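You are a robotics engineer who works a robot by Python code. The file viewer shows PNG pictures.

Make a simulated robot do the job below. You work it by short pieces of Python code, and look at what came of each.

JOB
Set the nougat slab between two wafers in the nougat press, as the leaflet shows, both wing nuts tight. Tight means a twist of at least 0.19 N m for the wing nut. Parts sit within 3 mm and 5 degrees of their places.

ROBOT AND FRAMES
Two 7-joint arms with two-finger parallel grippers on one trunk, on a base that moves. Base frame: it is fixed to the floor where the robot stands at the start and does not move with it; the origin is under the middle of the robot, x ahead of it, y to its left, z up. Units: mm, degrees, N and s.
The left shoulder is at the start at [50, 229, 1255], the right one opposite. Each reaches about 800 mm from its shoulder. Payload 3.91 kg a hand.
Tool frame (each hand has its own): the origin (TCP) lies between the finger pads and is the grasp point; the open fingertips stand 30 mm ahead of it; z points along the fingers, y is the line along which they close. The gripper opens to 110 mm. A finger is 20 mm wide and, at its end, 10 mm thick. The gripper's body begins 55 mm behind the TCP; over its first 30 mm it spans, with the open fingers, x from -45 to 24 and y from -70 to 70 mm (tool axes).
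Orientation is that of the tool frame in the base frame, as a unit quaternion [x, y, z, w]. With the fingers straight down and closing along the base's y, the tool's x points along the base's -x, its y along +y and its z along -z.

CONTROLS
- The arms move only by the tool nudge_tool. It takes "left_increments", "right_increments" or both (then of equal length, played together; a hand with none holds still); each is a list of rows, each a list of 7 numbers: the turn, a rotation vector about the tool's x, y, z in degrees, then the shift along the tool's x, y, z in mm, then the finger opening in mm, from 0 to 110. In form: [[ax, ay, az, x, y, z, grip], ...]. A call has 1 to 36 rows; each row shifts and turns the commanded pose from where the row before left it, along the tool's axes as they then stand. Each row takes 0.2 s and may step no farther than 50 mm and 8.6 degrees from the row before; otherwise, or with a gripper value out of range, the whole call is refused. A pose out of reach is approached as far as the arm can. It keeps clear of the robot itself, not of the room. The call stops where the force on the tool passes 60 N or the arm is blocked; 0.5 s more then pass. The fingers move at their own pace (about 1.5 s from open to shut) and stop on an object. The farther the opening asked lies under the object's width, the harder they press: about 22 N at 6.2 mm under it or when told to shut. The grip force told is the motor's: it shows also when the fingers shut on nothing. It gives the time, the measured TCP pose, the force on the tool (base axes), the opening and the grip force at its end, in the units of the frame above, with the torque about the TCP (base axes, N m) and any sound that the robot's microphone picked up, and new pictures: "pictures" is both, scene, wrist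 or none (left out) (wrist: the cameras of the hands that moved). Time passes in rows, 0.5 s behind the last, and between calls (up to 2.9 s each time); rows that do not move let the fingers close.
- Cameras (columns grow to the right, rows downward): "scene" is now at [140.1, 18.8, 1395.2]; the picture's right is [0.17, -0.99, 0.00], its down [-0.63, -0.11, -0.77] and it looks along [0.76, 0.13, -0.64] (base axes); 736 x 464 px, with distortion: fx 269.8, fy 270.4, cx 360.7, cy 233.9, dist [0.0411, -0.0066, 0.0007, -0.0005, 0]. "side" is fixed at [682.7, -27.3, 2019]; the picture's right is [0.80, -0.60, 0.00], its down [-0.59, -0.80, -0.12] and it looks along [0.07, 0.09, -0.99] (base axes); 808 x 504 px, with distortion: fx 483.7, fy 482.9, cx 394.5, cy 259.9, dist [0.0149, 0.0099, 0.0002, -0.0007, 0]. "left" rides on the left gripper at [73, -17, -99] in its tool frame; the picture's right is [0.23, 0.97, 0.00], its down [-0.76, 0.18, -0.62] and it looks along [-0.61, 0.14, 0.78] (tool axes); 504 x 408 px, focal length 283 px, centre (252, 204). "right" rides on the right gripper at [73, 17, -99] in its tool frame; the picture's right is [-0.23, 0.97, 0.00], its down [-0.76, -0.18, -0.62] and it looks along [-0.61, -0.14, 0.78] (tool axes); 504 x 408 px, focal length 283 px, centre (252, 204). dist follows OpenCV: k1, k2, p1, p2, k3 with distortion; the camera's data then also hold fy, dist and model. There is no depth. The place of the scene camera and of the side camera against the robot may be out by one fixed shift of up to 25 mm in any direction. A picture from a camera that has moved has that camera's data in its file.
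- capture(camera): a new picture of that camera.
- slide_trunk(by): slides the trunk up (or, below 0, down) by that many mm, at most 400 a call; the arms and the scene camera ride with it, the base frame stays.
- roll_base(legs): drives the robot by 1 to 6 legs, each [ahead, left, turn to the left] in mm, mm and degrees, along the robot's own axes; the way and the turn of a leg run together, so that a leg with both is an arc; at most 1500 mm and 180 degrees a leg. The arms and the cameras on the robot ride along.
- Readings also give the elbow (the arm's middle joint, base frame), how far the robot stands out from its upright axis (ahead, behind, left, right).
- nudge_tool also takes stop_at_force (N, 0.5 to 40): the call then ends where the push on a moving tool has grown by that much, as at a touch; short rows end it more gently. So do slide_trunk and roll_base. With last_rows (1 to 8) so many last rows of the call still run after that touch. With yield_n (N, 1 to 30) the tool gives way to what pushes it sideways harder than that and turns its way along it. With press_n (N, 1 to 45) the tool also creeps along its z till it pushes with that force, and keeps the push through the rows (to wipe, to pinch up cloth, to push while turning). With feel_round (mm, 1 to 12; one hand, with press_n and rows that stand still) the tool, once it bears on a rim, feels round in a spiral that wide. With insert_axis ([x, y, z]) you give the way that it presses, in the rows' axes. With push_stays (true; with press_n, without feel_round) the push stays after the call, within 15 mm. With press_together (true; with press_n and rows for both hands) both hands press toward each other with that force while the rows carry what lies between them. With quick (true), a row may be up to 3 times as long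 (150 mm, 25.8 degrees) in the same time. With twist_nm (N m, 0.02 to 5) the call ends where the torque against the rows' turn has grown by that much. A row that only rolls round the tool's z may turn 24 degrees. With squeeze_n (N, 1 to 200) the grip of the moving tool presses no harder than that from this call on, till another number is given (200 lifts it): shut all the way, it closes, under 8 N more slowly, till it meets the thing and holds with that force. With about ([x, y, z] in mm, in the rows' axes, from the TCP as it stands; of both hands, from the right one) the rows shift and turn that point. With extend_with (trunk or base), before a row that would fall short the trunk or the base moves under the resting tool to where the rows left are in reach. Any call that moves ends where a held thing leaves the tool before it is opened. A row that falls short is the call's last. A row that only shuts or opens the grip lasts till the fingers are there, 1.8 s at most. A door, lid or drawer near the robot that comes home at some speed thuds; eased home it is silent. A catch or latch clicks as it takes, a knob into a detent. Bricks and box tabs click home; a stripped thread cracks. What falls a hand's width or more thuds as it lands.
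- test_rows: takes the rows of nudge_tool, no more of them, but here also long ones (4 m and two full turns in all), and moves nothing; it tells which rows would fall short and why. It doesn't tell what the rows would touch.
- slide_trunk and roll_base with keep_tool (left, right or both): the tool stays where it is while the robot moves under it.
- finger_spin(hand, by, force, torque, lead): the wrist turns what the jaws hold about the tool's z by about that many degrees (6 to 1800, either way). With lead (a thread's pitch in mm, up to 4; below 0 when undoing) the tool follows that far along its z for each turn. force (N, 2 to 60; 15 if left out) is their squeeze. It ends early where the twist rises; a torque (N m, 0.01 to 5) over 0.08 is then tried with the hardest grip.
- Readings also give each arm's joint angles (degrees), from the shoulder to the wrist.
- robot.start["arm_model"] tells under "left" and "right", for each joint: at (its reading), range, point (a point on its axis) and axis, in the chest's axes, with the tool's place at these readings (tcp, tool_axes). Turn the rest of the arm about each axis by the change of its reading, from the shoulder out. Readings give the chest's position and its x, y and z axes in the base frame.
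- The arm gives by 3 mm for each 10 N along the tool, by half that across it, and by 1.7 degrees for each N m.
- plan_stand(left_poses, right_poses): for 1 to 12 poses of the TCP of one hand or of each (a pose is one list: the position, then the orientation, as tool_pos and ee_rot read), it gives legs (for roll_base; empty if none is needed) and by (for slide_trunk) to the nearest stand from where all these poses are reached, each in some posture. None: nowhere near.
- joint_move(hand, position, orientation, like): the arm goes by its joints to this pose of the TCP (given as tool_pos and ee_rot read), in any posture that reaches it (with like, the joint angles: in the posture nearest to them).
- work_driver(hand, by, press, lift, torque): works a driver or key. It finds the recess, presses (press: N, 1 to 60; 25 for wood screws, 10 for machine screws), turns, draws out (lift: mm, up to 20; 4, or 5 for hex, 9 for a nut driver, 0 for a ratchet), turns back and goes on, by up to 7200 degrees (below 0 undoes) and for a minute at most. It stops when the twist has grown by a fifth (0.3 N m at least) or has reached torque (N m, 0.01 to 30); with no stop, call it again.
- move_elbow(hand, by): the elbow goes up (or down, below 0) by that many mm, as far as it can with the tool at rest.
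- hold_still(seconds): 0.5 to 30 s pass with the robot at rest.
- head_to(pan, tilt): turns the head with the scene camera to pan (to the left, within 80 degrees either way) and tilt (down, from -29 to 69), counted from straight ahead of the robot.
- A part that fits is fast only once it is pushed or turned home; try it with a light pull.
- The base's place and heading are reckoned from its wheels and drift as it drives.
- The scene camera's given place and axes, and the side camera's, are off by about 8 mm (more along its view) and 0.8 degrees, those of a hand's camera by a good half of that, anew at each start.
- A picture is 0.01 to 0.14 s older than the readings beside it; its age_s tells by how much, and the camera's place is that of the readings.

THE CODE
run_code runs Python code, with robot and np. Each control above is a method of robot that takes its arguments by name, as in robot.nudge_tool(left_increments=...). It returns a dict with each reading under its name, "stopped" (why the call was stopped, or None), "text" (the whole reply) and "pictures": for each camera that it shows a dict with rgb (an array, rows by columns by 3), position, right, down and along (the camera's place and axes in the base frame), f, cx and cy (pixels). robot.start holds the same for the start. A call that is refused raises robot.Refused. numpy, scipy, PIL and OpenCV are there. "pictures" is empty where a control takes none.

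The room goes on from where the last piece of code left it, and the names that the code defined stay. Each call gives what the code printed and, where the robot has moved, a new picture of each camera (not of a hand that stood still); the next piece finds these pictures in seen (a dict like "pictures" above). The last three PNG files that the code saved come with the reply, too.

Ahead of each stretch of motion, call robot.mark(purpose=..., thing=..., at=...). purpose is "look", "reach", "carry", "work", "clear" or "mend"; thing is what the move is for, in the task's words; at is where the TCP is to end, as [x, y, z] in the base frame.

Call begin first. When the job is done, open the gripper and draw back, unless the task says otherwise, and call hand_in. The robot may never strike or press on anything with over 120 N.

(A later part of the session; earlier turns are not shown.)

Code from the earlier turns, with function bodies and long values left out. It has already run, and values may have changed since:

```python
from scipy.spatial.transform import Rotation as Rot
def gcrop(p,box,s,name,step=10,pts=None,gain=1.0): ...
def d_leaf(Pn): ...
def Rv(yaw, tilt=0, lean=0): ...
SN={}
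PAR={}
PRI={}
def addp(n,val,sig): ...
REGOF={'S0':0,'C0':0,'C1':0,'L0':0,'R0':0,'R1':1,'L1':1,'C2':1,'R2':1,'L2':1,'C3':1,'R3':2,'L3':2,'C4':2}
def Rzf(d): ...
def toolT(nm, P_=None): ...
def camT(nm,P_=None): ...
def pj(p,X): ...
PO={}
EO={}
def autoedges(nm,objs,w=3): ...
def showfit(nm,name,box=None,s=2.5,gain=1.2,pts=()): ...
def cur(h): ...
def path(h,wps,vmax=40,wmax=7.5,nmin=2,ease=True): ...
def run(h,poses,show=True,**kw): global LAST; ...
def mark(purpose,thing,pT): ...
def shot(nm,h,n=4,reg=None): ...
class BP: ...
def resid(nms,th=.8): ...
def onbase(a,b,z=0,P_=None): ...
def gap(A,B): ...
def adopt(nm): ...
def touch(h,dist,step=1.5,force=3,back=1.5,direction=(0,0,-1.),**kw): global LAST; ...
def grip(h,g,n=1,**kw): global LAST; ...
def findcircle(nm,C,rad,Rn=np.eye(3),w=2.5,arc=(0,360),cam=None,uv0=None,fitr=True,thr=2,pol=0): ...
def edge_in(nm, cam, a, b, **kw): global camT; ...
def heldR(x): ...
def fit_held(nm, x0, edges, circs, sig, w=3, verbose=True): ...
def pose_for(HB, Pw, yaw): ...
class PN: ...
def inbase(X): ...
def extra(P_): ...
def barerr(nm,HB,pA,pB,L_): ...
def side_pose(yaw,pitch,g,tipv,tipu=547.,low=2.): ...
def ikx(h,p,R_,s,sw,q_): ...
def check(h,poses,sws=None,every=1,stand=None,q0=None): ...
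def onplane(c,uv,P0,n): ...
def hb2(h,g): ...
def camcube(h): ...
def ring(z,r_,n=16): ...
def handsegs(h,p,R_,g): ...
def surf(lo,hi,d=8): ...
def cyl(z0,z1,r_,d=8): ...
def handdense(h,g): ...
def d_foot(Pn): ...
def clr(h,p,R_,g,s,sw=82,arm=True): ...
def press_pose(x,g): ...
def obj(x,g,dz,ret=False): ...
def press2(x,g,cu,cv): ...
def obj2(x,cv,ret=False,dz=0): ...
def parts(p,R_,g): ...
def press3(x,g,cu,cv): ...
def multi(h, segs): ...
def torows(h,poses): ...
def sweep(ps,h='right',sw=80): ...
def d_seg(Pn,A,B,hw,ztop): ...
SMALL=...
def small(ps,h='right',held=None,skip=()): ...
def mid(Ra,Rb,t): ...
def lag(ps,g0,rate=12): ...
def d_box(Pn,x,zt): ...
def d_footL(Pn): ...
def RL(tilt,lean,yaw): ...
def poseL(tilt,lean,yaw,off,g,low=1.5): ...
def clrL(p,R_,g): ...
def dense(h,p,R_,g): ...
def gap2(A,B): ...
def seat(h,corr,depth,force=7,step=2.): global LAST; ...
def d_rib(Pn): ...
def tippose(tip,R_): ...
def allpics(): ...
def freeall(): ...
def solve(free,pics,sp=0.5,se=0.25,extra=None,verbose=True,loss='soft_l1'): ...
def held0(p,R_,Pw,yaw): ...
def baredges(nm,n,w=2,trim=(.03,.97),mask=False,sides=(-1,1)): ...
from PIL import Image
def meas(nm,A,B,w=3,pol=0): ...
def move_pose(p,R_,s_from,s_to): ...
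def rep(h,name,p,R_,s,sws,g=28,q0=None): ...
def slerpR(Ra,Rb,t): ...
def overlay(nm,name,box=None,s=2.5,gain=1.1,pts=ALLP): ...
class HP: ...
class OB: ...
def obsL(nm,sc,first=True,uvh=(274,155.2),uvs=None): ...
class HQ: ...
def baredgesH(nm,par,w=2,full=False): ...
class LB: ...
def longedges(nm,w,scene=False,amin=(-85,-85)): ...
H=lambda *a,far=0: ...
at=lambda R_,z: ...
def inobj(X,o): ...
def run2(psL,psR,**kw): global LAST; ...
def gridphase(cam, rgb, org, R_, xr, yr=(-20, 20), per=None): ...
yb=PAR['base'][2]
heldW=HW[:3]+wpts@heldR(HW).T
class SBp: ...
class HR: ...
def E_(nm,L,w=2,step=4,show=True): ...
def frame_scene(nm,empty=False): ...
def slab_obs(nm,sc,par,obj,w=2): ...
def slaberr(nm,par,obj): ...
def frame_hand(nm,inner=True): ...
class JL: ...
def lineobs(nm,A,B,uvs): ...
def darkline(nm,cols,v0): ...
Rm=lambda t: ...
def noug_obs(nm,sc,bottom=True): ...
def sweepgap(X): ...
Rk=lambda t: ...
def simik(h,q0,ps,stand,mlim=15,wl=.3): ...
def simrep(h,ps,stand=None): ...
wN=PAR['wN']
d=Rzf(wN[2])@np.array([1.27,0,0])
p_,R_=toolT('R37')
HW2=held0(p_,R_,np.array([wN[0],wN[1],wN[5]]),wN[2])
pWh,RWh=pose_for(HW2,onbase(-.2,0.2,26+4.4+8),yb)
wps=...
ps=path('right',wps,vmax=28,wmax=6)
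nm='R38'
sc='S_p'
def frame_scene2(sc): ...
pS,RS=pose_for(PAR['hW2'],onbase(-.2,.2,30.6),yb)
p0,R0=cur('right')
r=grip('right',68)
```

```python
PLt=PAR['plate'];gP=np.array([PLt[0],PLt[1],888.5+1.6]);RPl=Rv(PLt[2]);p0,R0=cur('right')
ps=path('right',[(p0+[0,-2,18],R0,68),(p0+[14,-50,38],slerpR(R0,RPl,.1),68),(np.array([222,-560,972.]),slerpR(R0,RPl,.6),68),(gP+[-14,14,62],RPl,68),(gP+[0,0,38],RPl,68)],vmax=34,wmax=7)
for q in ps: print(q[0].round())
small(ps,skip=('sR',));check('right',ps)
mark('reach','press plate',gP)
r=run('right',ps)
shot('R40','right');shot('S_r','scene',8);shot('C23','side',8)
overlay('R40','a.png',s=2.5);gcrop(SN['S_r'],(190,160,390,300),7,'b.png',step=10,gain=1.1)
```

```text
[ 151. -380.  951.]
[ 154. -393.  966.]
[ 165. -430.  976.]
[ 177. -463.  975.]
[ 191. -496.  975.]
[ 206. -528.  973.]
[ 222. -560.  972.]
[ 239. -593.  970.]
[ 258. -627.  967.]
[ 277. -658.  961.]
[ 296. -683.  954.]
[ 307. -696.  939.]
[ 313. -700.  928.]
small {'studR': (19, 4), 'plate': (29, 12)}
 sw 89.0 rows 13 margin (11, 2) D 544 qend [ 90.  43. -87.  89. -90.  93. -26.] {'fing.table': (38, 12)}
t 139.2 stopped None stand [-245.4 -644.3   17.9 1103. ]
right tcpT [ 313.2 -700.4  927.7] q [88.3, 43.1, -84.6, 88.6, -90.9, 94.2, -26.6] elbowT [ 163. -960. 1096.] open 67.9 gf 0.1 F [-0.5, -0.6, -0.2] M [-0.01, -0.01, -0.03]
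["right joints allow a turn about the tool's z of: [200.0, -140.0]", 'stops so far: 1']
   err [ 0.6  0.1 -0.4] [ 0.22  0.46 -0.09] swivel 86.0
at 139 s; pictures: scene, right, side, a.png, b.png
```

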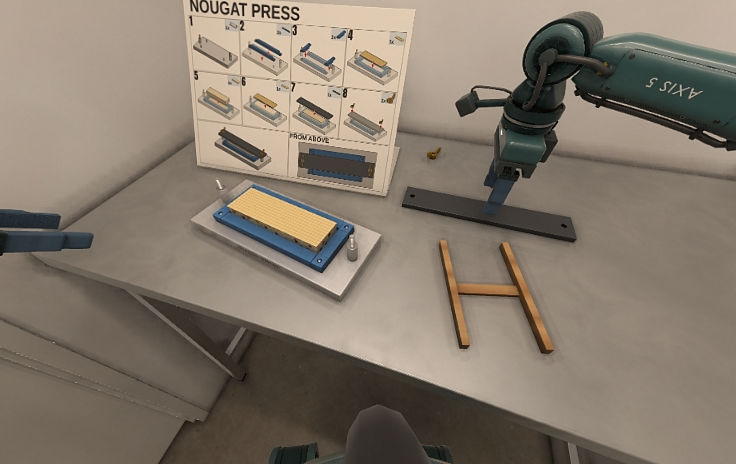

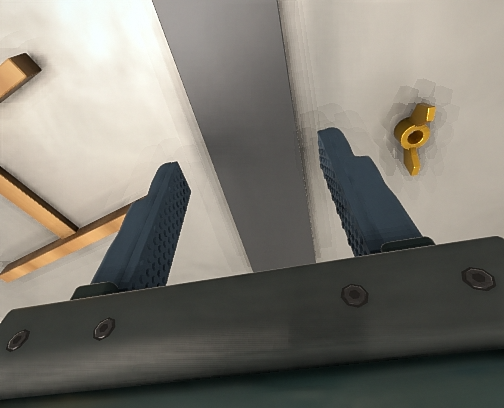

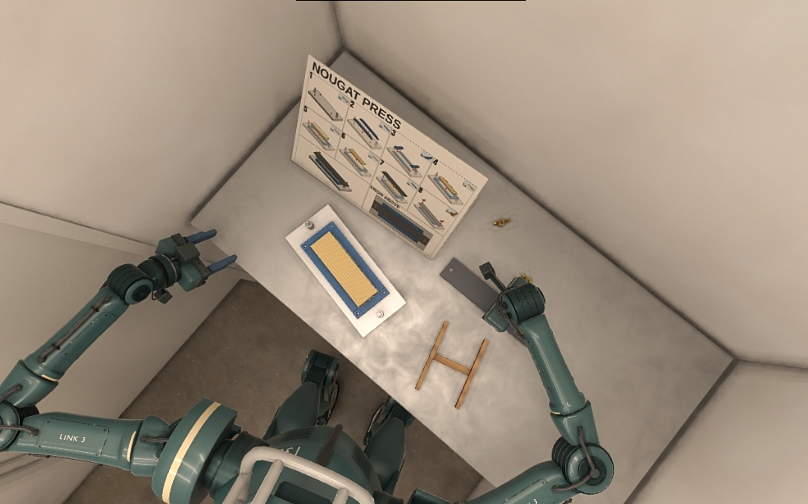

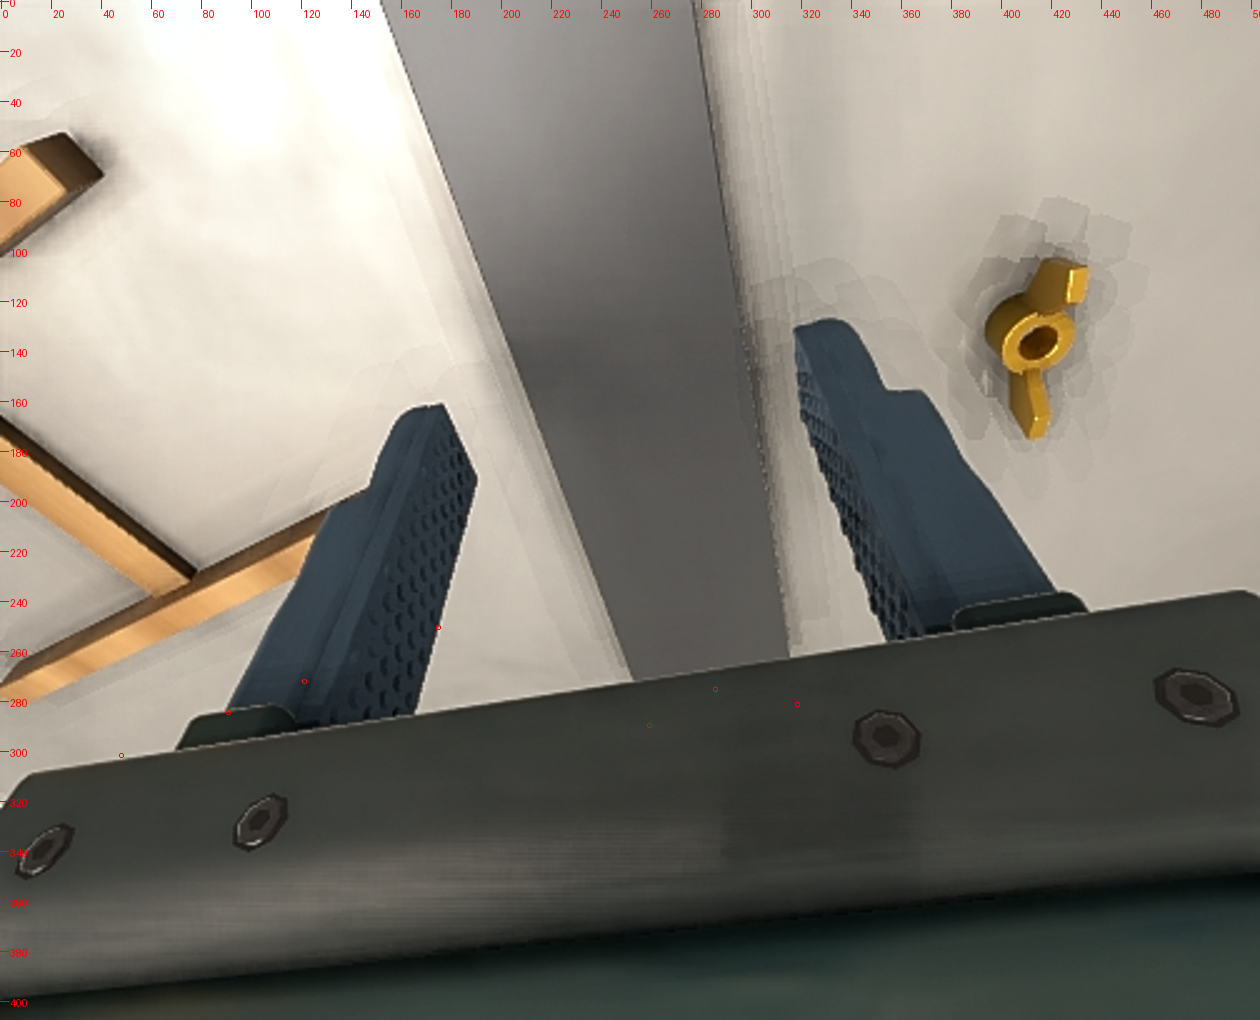

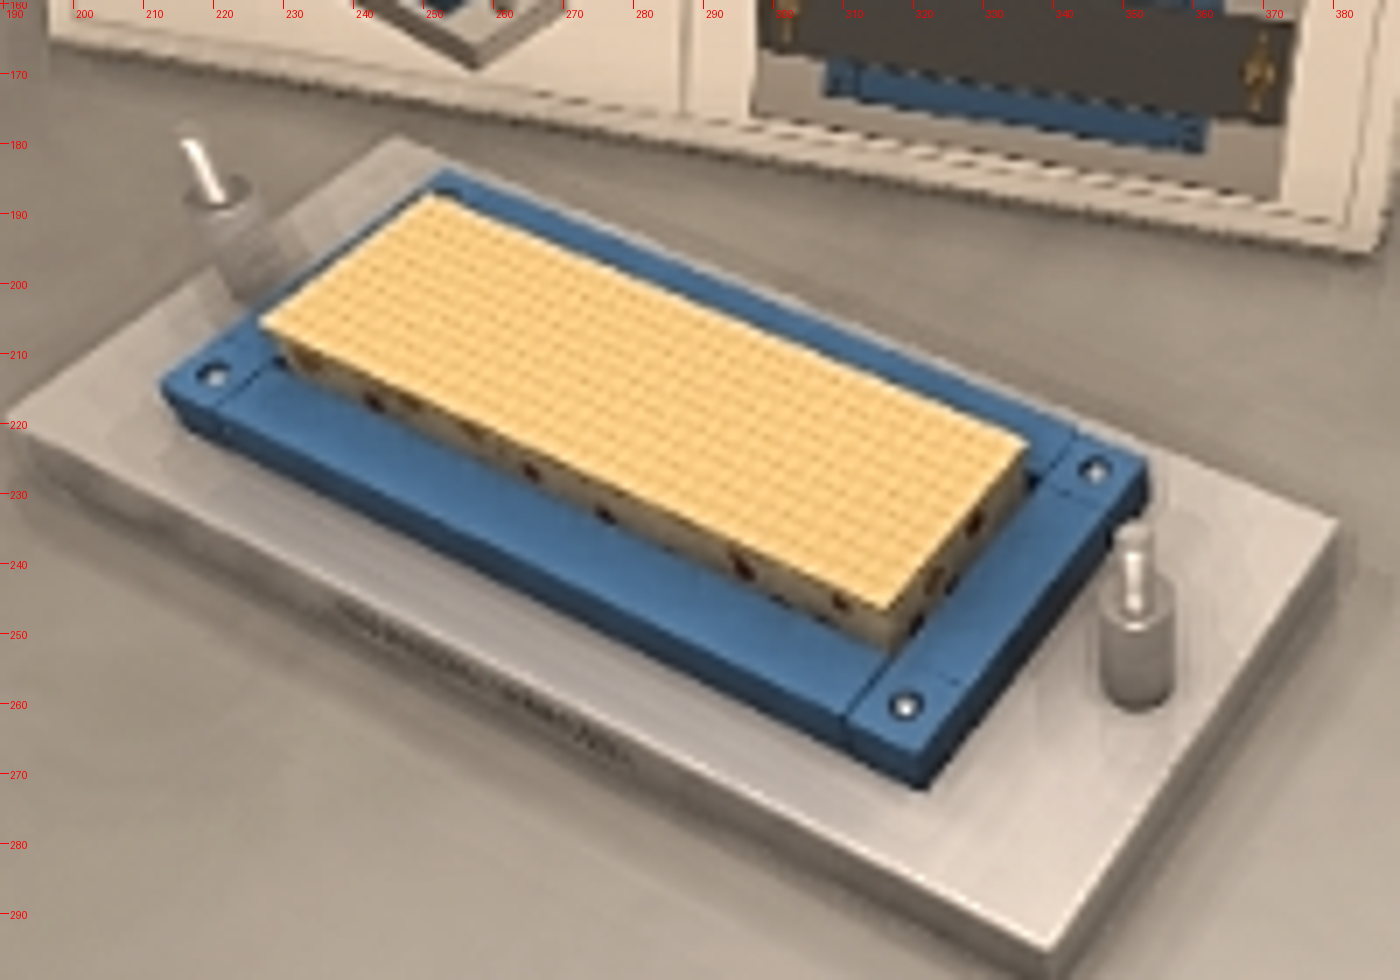

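```python
addp('wT',[150.75,-378.86,yb,177,55,PAR['base'][5]+28.5],[3,3,2,.2,.1,1.])
class QP:
    def __init__(s,o,sx,sy,d=0): s.k=(o,sx,sy,d)
    def __hash__(s): return hash(s.k)
    def __eq__(s,o): return isinstance(o,QP) and s.k==o.k
    def __call__(s,P_):
        o,sx,sy,d=s.k;x=P_[o];return Rzf(x[2])@np.array([sx*x[3]/2,sy*x[4]/2,-d])+[x[0],x[1],x[5]]
def quadE(nm,o,w=1.5): return E_(nm,[(QP(o,-.95,s_),QP(o,.95,s_)) for s_ in(-1,1)]+[(QP(o,s_,-.9),QP(o,s_,.9)) for s_ in(-1,1)],w,3)
PO['S_r']={};PO['C23']={}
for it in range(2):
    EO['S_r']=quadE('S_r','wT')+frame_scene2('S_r')+autoedges('S_r',['plate','base'],2)
    EO['C23']=quadE('C23','wT')+E_('C23',[(LB(0,-95,-1,1),LB(0,95,-1,1)),(LB(1,-95,1,1),LB(1,95,1,1)),(SBp(0,-42,-1,1),SBp(0,42,-1,1)),(SBp(1,-42,1,1),SBp(1,42,1,1))],1.5,3)
    solve(['wT','n_S_r','n_C23'],['S_r','C23'],verbose=['wT','n_C23'] if it else [])
resid(['S_r','C23']);x=PAR['wT'];print('top wafer',inbase([x[0],x[1],x[5]]),x[2]-yb)
nm='R40';o=findcircle(nm,PAR['nutB'],4.4,uv0=(414.5,136.5),w=2);print(o,pj(camT(nm),PAR['nutB']))
PO[nm]={'nutB':o[0]};EO[nm]=autoedges(nm,['plate'],3);solve(['n_R40'],[nm],verbose=['n_R40']);resid([nm],.2)
print(inobj(toolT(nm)[0],'plate'),(PAR['plH1']+PAR['plH2'])/2,PAR['plate'])
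gcrop(SN[nm],(380,90,450,185),12,'a.png',step=10,gain=1.1)
```

```text
S_r [30, 28, 9, 10]
C23 [0, 5, 0, 0]
C23 [0, 11, 7, 0]
S_r [30, 28, 10, 10]
C23 [0, 0, 4, 0]
C23 [0, 5, 7, 3]
cost 43.4 n 251
wT [ 152.61 -376.24 -101.1   178.28   55.07  908.26] +- [0.69 0.53 0.2  0.52 0.12 0.8 ]
n_C23 [ 0.47 -0.05 -0.5  -0.02 -0.18 -0.02] +- [0.91 0.63 0.92 0.03 0.06 0.06]
S_r {} [-0.16, 0.19, -0.02, -0.14, -0.04, 0.04, 0.22, 0.09, -0.31, 0.11, -0.04, -0.09, -0.02]
C23 {} [0.4, 0.38, -0.04, -0.56]
top wafer [-2.94  1.31 26.2 ] 0.28211915741506743
((np.float64(414.76), np.float64(136.83)), np.float64(4.2), 0.1, 48) [[414.97 138.63]]
cost 3.4 n 80
n_R40 [ 0.17 -1.   -0.35 -0.01 -0.02 -0.04] +- [0.14 0.4  0.27 0.06 0.06 0.05]
R40 {'nutB': [0.9, 0.3]} [-0.06, -0.1]
[  0.86  -0.18 926.83] [ 312.59 -700.39  869.18] [ 312.56 -700.5   -89.83  294.17   53.6   869.16]
at 139 s; pictures: a.png
```

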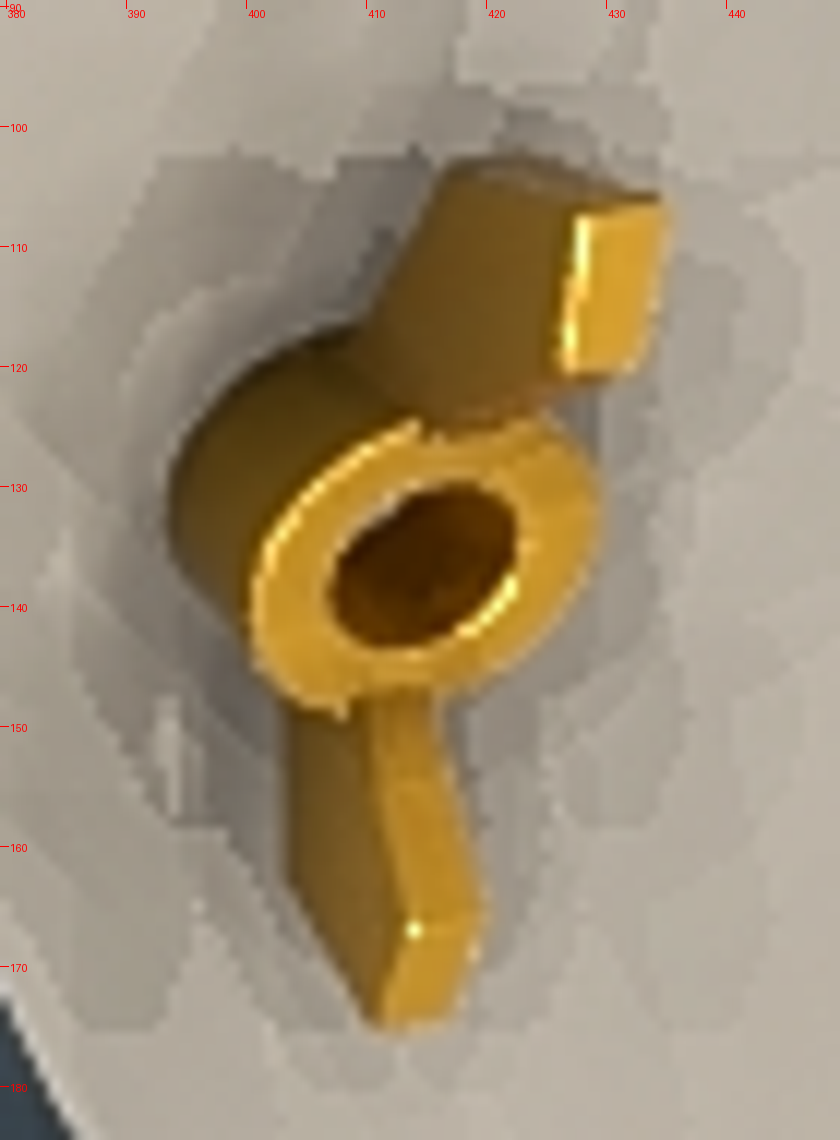

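```python
REGOF['C23']=0;PAR['n_C23']=np.zeros(6);PAR['n_S_r']=np.zeros(6);PAR['wT']=PRI['wT'].copy()
for it in range(3):
    EO['S_r']=quadE('S_r','wT')+frame_scene2('S_r')+autoedges('S_r',['plate','base'],2)
    EO['C23']=quadE('C23','wT')+E_('C23',[(LB(0,-95,-1,1),LB(0,95,-1,1)),(LB(1,-95,1,1),LB(1,95,1,1)),(SBp(0,-42,-1,1),SBp(0,42,-1,1)),(SBp(1,-42,1,1),SBp(1,42,1,1))],1.5,3)
    solve(['wT','n_S_r','n_C23'],['S_r','C23'],verbose=['wT','n_C23','n_S_r'] if it==2 else [])
resid(['S_r','C23']);x=PAR['wT'];print('top wafer',inbase([x[0],x[1],x[5]]),x[2]-yb)
showfit('C23','a.png',(275,195,415,345),8,1.0)
```

```text
S_r [30, 28, 9, 10]
C23 [23, 23, 8, 8]
C23 [25, 25, 12, 12]
S_r [30, 28, 10, 10]
C23 [23, 23, 8, 8]
C23 [25, 25, 12, 12]
S_r [30, 28, 10, 10]
C23 [23, 23, 8, 8]
C23 [25, 25, 12, 12]
cost 47.5 n 388
wT [ 150.92 -377.92 -101.15  177.09   55.07  910.51] +- [0.24 0.24 0.15 0.19 0.12 0.33]
n_S_r [-0.01  1.   -0.18 -0.04 -0.05 -0.07] +- [0.37 0.39 0.4  0.04 0.05 0.05]
n_C23 [ 0.03  0.21 -0.48  0.02 -0.01  0.  ] +- [0.61 0.64 0.81 0.03 0.03 0.06]
S_r {} [-0.07, 0.09, 0.02, -0.1, 0.08, 0.17, 0.18, 0.12, -0.34, 0.08, -0.06, -0.07, 1.21, -0.07]
C23 {} [-0.13, 0.12, 0.06, 0.06, -0.08, 0.1, 0.02, -0.17]
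top wafer [-0.95 -0.02 28.46] 0.23450248992267575
at 139 s; pictures: a.png
```

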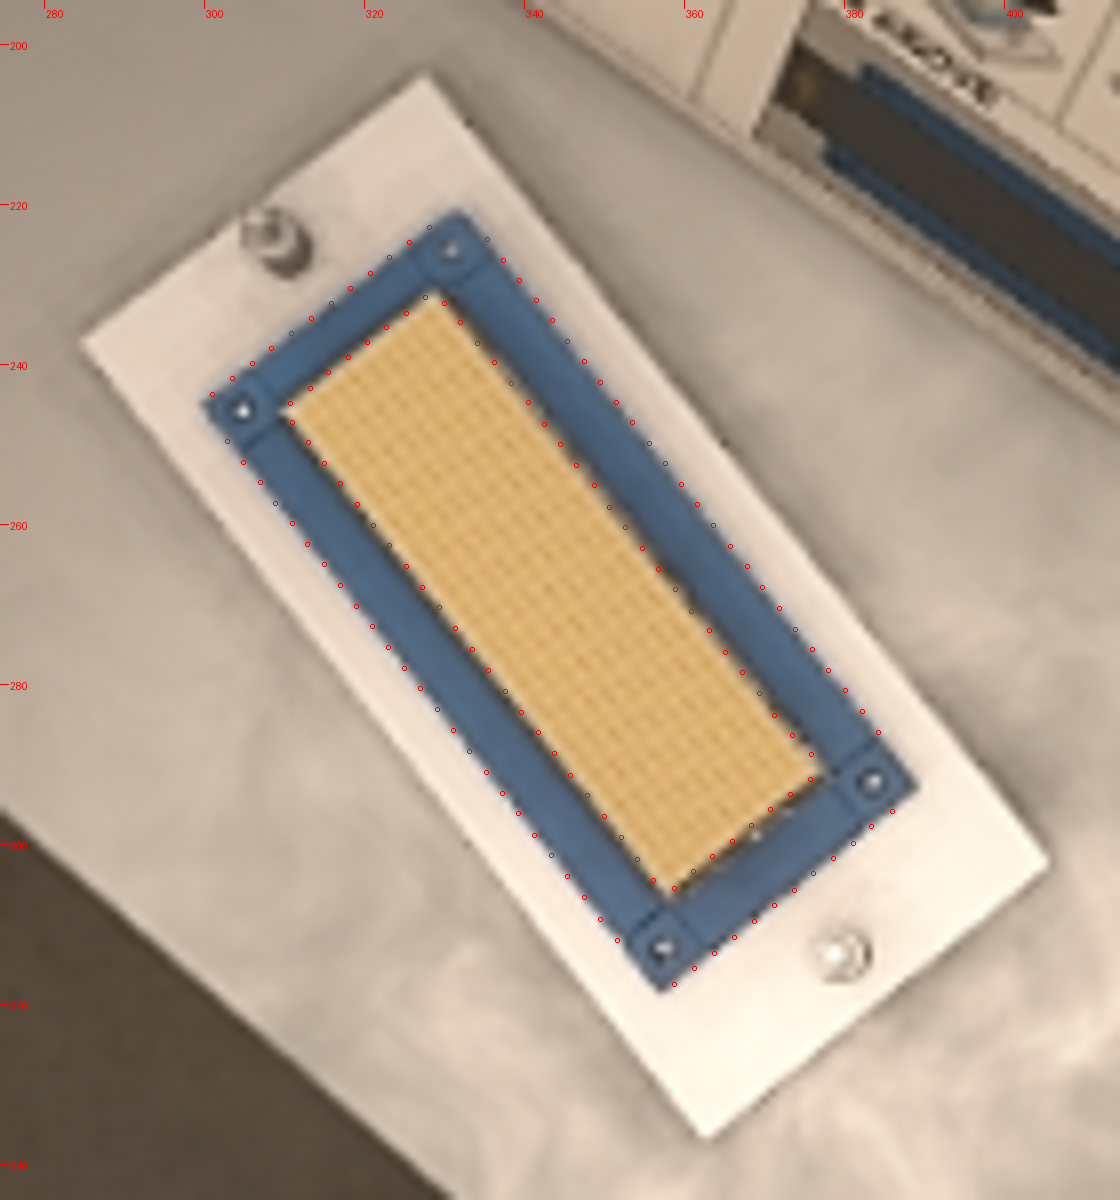

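```python
adopt('R40')
gP=np.array([312.57,-700.45,890.3])
ps=path('right',[(gP,RPl,68)],vmax=9,wmax=3)
r=run('right',ps)
shot('R41','right');nm='R41'
o=findcircle(nm,PAR['nutB'],4.2,w=3);print(o,pj(camT(nm),PAR['nutB']))
PO[nm]={'nutB':o[0]};EO[nm]=autoedges(nm,['plate'],3);solve(['n_R41'],[nm],verbose=['n_R41']);resid([nm],.2)
print(inobj(toolT(nm)[0],'plate'),np.degrees(Rot.from_matrix(toolT(nm)[1]@RPl.T).as_rotvec()))
showfit(nm,'a.png')
```

```text
adopt shift [-0.18 -0.86 -1.27] [ 0.2   0.41 -0.13]
t 140.5 stopped None stand [-245.3 -644.3   17.9 1103. ]
right tcpT [ 311.7 -699.3  890.7] q [84.8, 43.0, -86.2, 89.2, -94.1, 90.3, -26.1] elbowT [ 160. -958. 1082.] open 67.9 gf 0.1 F [0.4, -0.2, 0.6] M [-0.02, -0.01, -0.06]
["right joints allow a turn about the tool's z of: [200.0, -140.0]", 'stops so far: 1']
   err [-0.9  1.2  0.4] [-0.2  -0.3   0.07] swivel 87.0
((np.float64(449.38), np.float64(171.65)), np.float64(4.28), 0.11, 48) [[449.08 173.06]]
cost 1.9 n 49
n_R41 [ 0.59 -0.88 -0.4  -0.01 -0.01 -0.04] +- [0.14 0.33 0.25 0.06 0.06 0.06]
R41 {} [-0.0]
[ -0.52  -1.08 890.36] [-0.2  -0.36 -0.04]
at 141 s; pictures: scene, right, side, a.png
```

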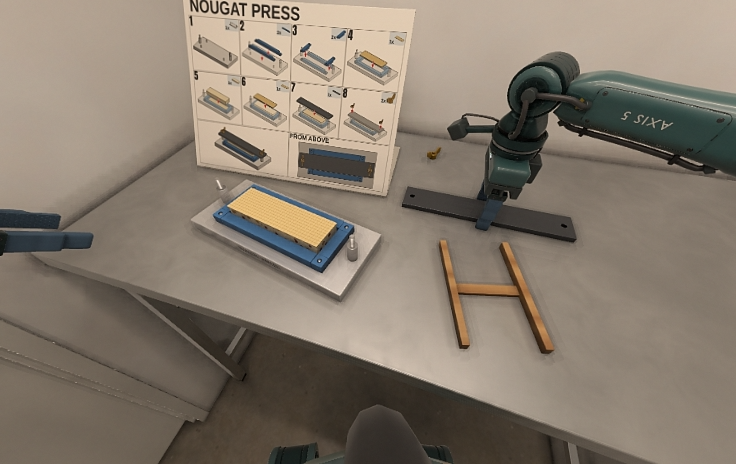

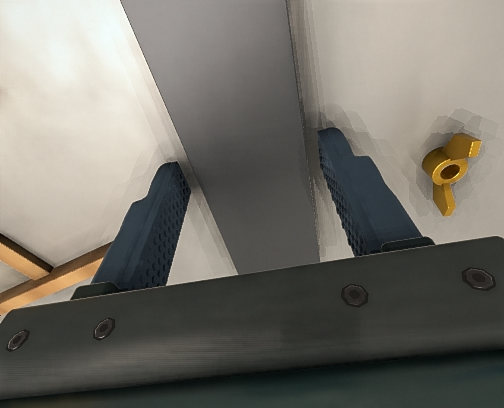

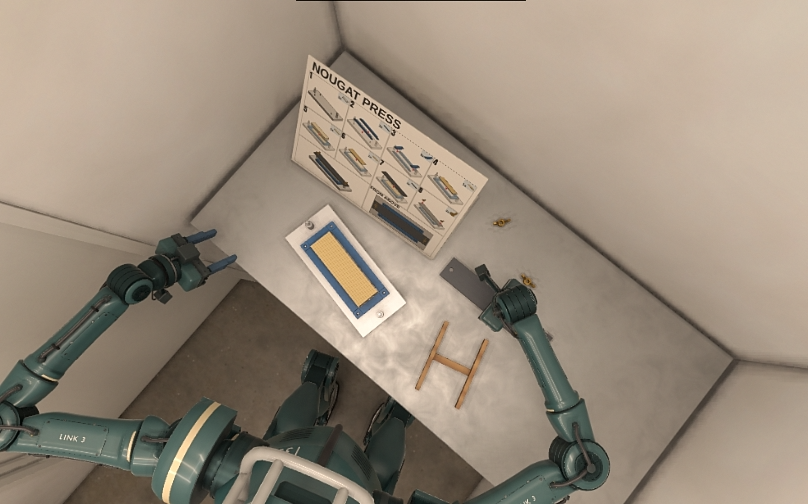

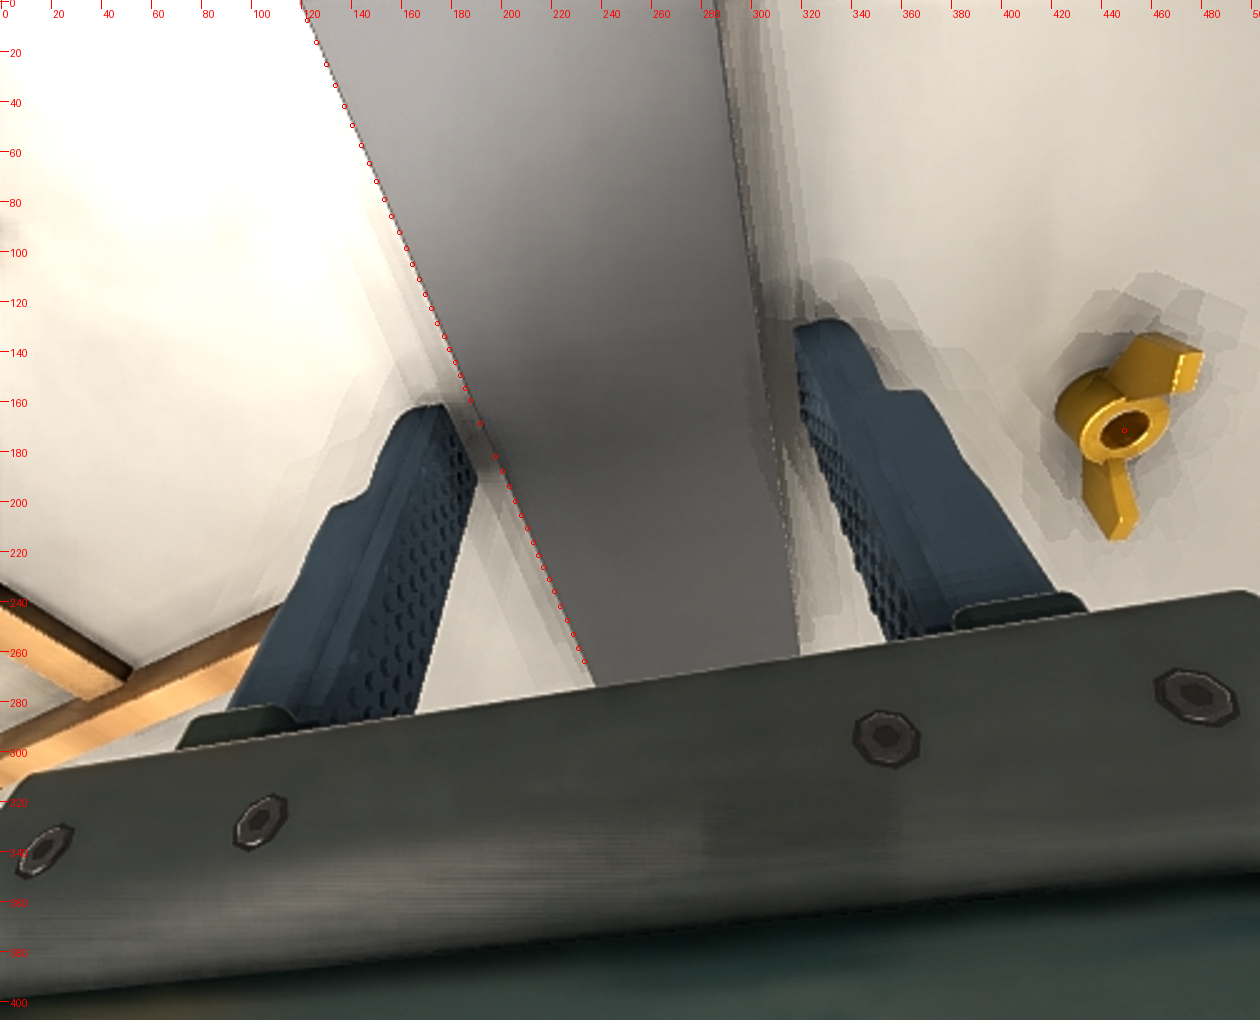

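```python
adopt('R41');p_,R_=toolT('R41');PLt=PAR['plate']
HPl=held0(p_,R_,np.array([312.57,-700.45,PLt[5]]),PLt[2]);HPl[1]=0;HPl[3]=0;HPl[5]=0;print(HPl)
r=grip('right',0,squeeze_n=200)
shot('R42','right');p0,R0=cur('right')
pPh,RPh=pose_for(HPl,onbase(0,0.1,49.2+9.7+8),yb);print(pPh)
mark('carry','press plate',pPh-[0,0,27])
r=run('right',[(p0+[0,0,5],R0,0),(p0+[-2,0,14],R0,0)])
shot('R43','right')
a=SN['R42']['rgb'].astype(float);b=SN['R43']['rgb'].astype(float)
Image.fromarray(np.clip(np.hstack([a,b,128+2*(a-b)]),0,255).astype(np.uint8)).save('a.png')
```

```text
adopt shift [-1.09  0.47  0.06] [-0.2  -0.36 -0.04]
[-0.4   0.   21.21  0.    0.2   0.  ]
t 141.8 stopped None stand [-245.5 -644.2   17.9 1103. ]
right tcpT [ 312.  -699.2  890.9] q [84.8, 43.0, -86.2, 89.1, -94.1, 90.3, -26.2] elbowT [ 160. -960. 1083.] open 54.0 gf 21.7 F [-0.4, -0.1, -0.5] M [0.02, -0.09, 0.01]
["right joints allow a turn about the tool's z of: [200.0, -140.0]", 'stops so far: 1']
[ 150.94 -378.41  970.16]
t 142.7 stopped None stand [-245.  -644.4   17.9 1103. ]
right tcpT [ 310.  -699.6  905.4] q [86.1, 43.2, -85.5, 89.7, -93.0, 92.0, -25.8] elbowT [ 159. -961. 1087.] open 54.0 gf 22.2 F [0.4, 1.0, -3.6] M [0.01, 0.02, -0.02]
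["right joints allow a turn about the tool's z of: [200.0, -140.0]", 'stops so far: 1']
   err [0.5 0.4 1. ] [ 0.04  0.38 -0.22] swivel 87.0
at 143 s; pictures: scene, right, side, a.png
```

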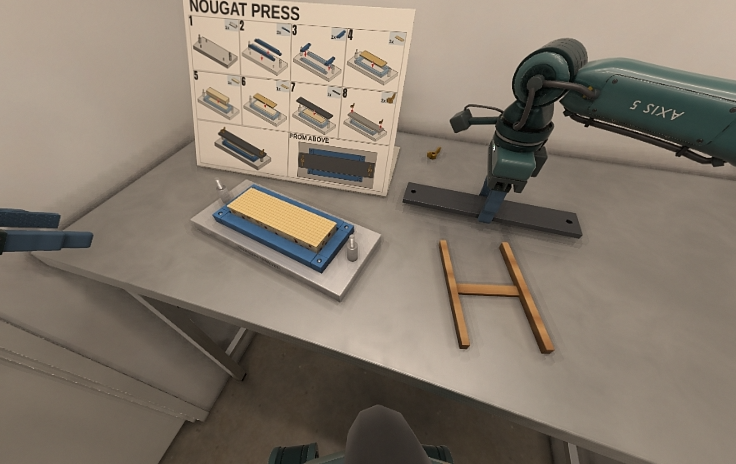

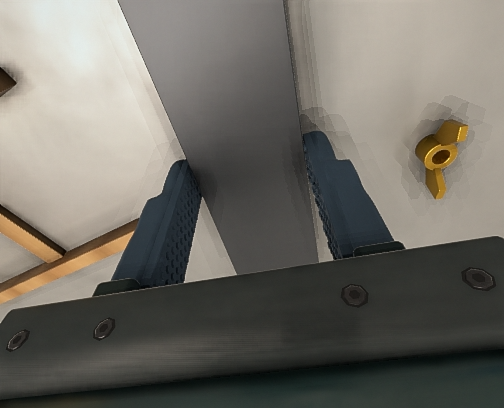

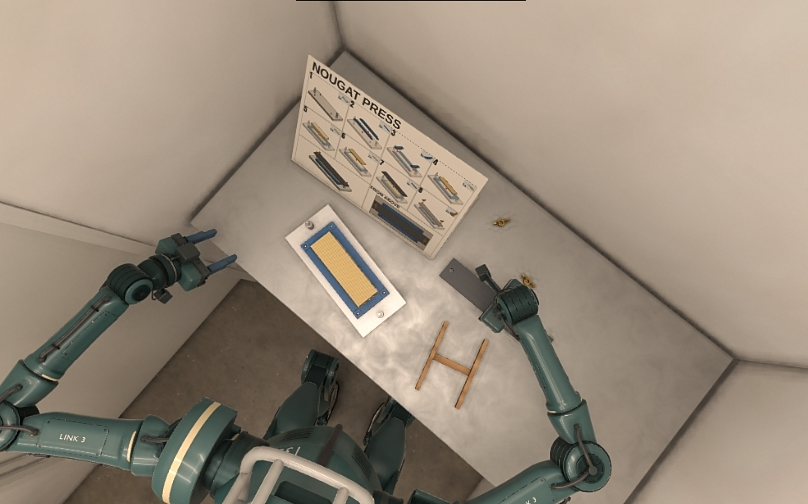

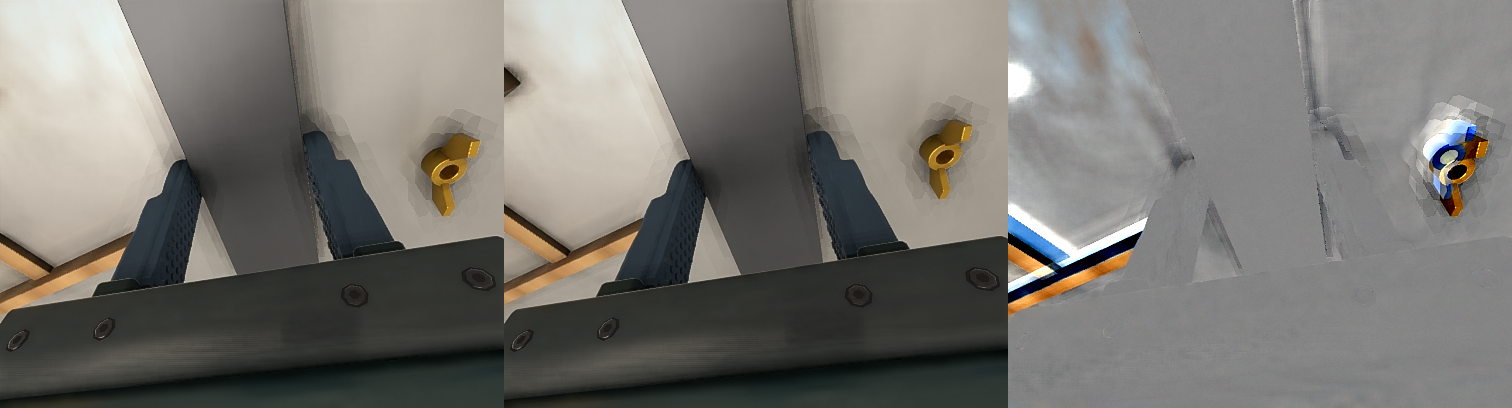

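```python
ppts=np.array([[x,y,z] for x in np.linspace(-147,147,31) for y in np.linspace(-27,27,6) for z in(0,9.7)]);heldP=HPl[:3]+ppts@heldR(HPl).T
p0,R0=cur('right')
wps=[(p0+[-18,2,32],R0),(p0+[-75,40,68],slerpR(R0,RPh,.25)),(np.array([178,-540,982.]),slerpR(R0,RPh,.75)),(pPh+[2,-35,9],RPh),(pPh,RPh)]
ps=path('right',wps,vmax=28,wmax=6)
for q in ps:
    X=heldP@q[1].T+q[0];print(q[0].round(),'zmin',X[:,2].min().round(),'card',d_leaf(X).min().round(),'stud',[int(d_seg(X,*SMALL[k]).min()) for k in('studL','studR')])
check('right',ps);sweep([(a,b,54) for a,b,c_ in ps])
r=run('right',ps)
shot('R44','right');shot('S_s','scene',8);shot('C24','side',8,reg=0)
overlay('R44','a.png',s=2.5);gcrop(SN['S_s'],(190,150,390,300),7,'b.png',step=10,gain=1.4);gcrop(SN['C24'],(275,195,415,345),8,'c.png',step=10,gain=1.2)
```

```text
[ 305. -700.  914.] zmin 883.0 card 35.0 stud [311, 150]
[ 295. -699.  932.] zmin 901.0 card 34.0 stud [307, 140]
[ 275. -692.  951.] zmin 920.0 card 37.0 stud [295, 121]
[ 252. -676.  965.] zmin 934.0 card 52.0 stud [275, 97]
[ 232. -657.  973.] zmin 942.0 card 68.0 stud [254, 79]
[ 217. -635.  976.] zmin 945.0 card 79.0 stud [230, 66]
[ 203. -609.  979.] zmin 948.0 card 88.0 stud [203, 54]
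[ 191. -580.  981.] zmin 950.0 card 95.0 stud [174, 43]
[ 181. -551.  982.] zmin 951.0 card 99.0 stud [146, 33]
[ 173. -523.  982.] zmin 951.0 card 103.0 stud [118, 25]
[ 166. -495.  982.] zmin 951.0 card 106.0 stud [91, 20]
[ 160. -466.  981.] zmin 950.0 card 108.0 stud [64, 20]
[ 155. -437.  980.] zmin 949.0 card 108.0 stud [38, 19]
[ 153. -408.  979.] zmin 948.0 card 107.0 stud [18, 17]
[ 151. -388.  973.] zmin 942.0 card 105.0 stud [12, 12]
[ 151. -378.  970.] zmin 939.0 card 103.0 stud [9, 9]
 sw 87.0 rows 16 margin (11, 2) D 548 qend [ 93. -12. -82.  60. -91.  98.  11.] {'fing.table': (24, 0)}
{'rib': (161, 0), 'wall': (211, 0), 'card': (99, 0), 'table': (108, 0), 'ftab': (24, 0), 'reach': (54, 15), 'forearm': (212, 0), 'elbowtab': (138, 0)}
t 146.3 stopped None stand [-245.1 -642.9   17.9 1103.8]
right tcpT [ 151.8 -378.   973.3] q [95.5, -11.7, -85.8, 59.9, -86.5, 95.6, 10.9] elbowT [ 131. -679. 1132.] open 54.0 gf 22.6 F [0.2, -0.5, -4.1] M [0.0, 0.01, 0.02]
["right joints allow a turn about the tool's z of: [160.0, -180.0]", 'stops so far: 1']
   err [0.9 0.5 3.1] [0.05 0.41 0.4 ] swivel 90.0
at 146 s; pictures: scene, right, side, a.png, b.png, c.png
```

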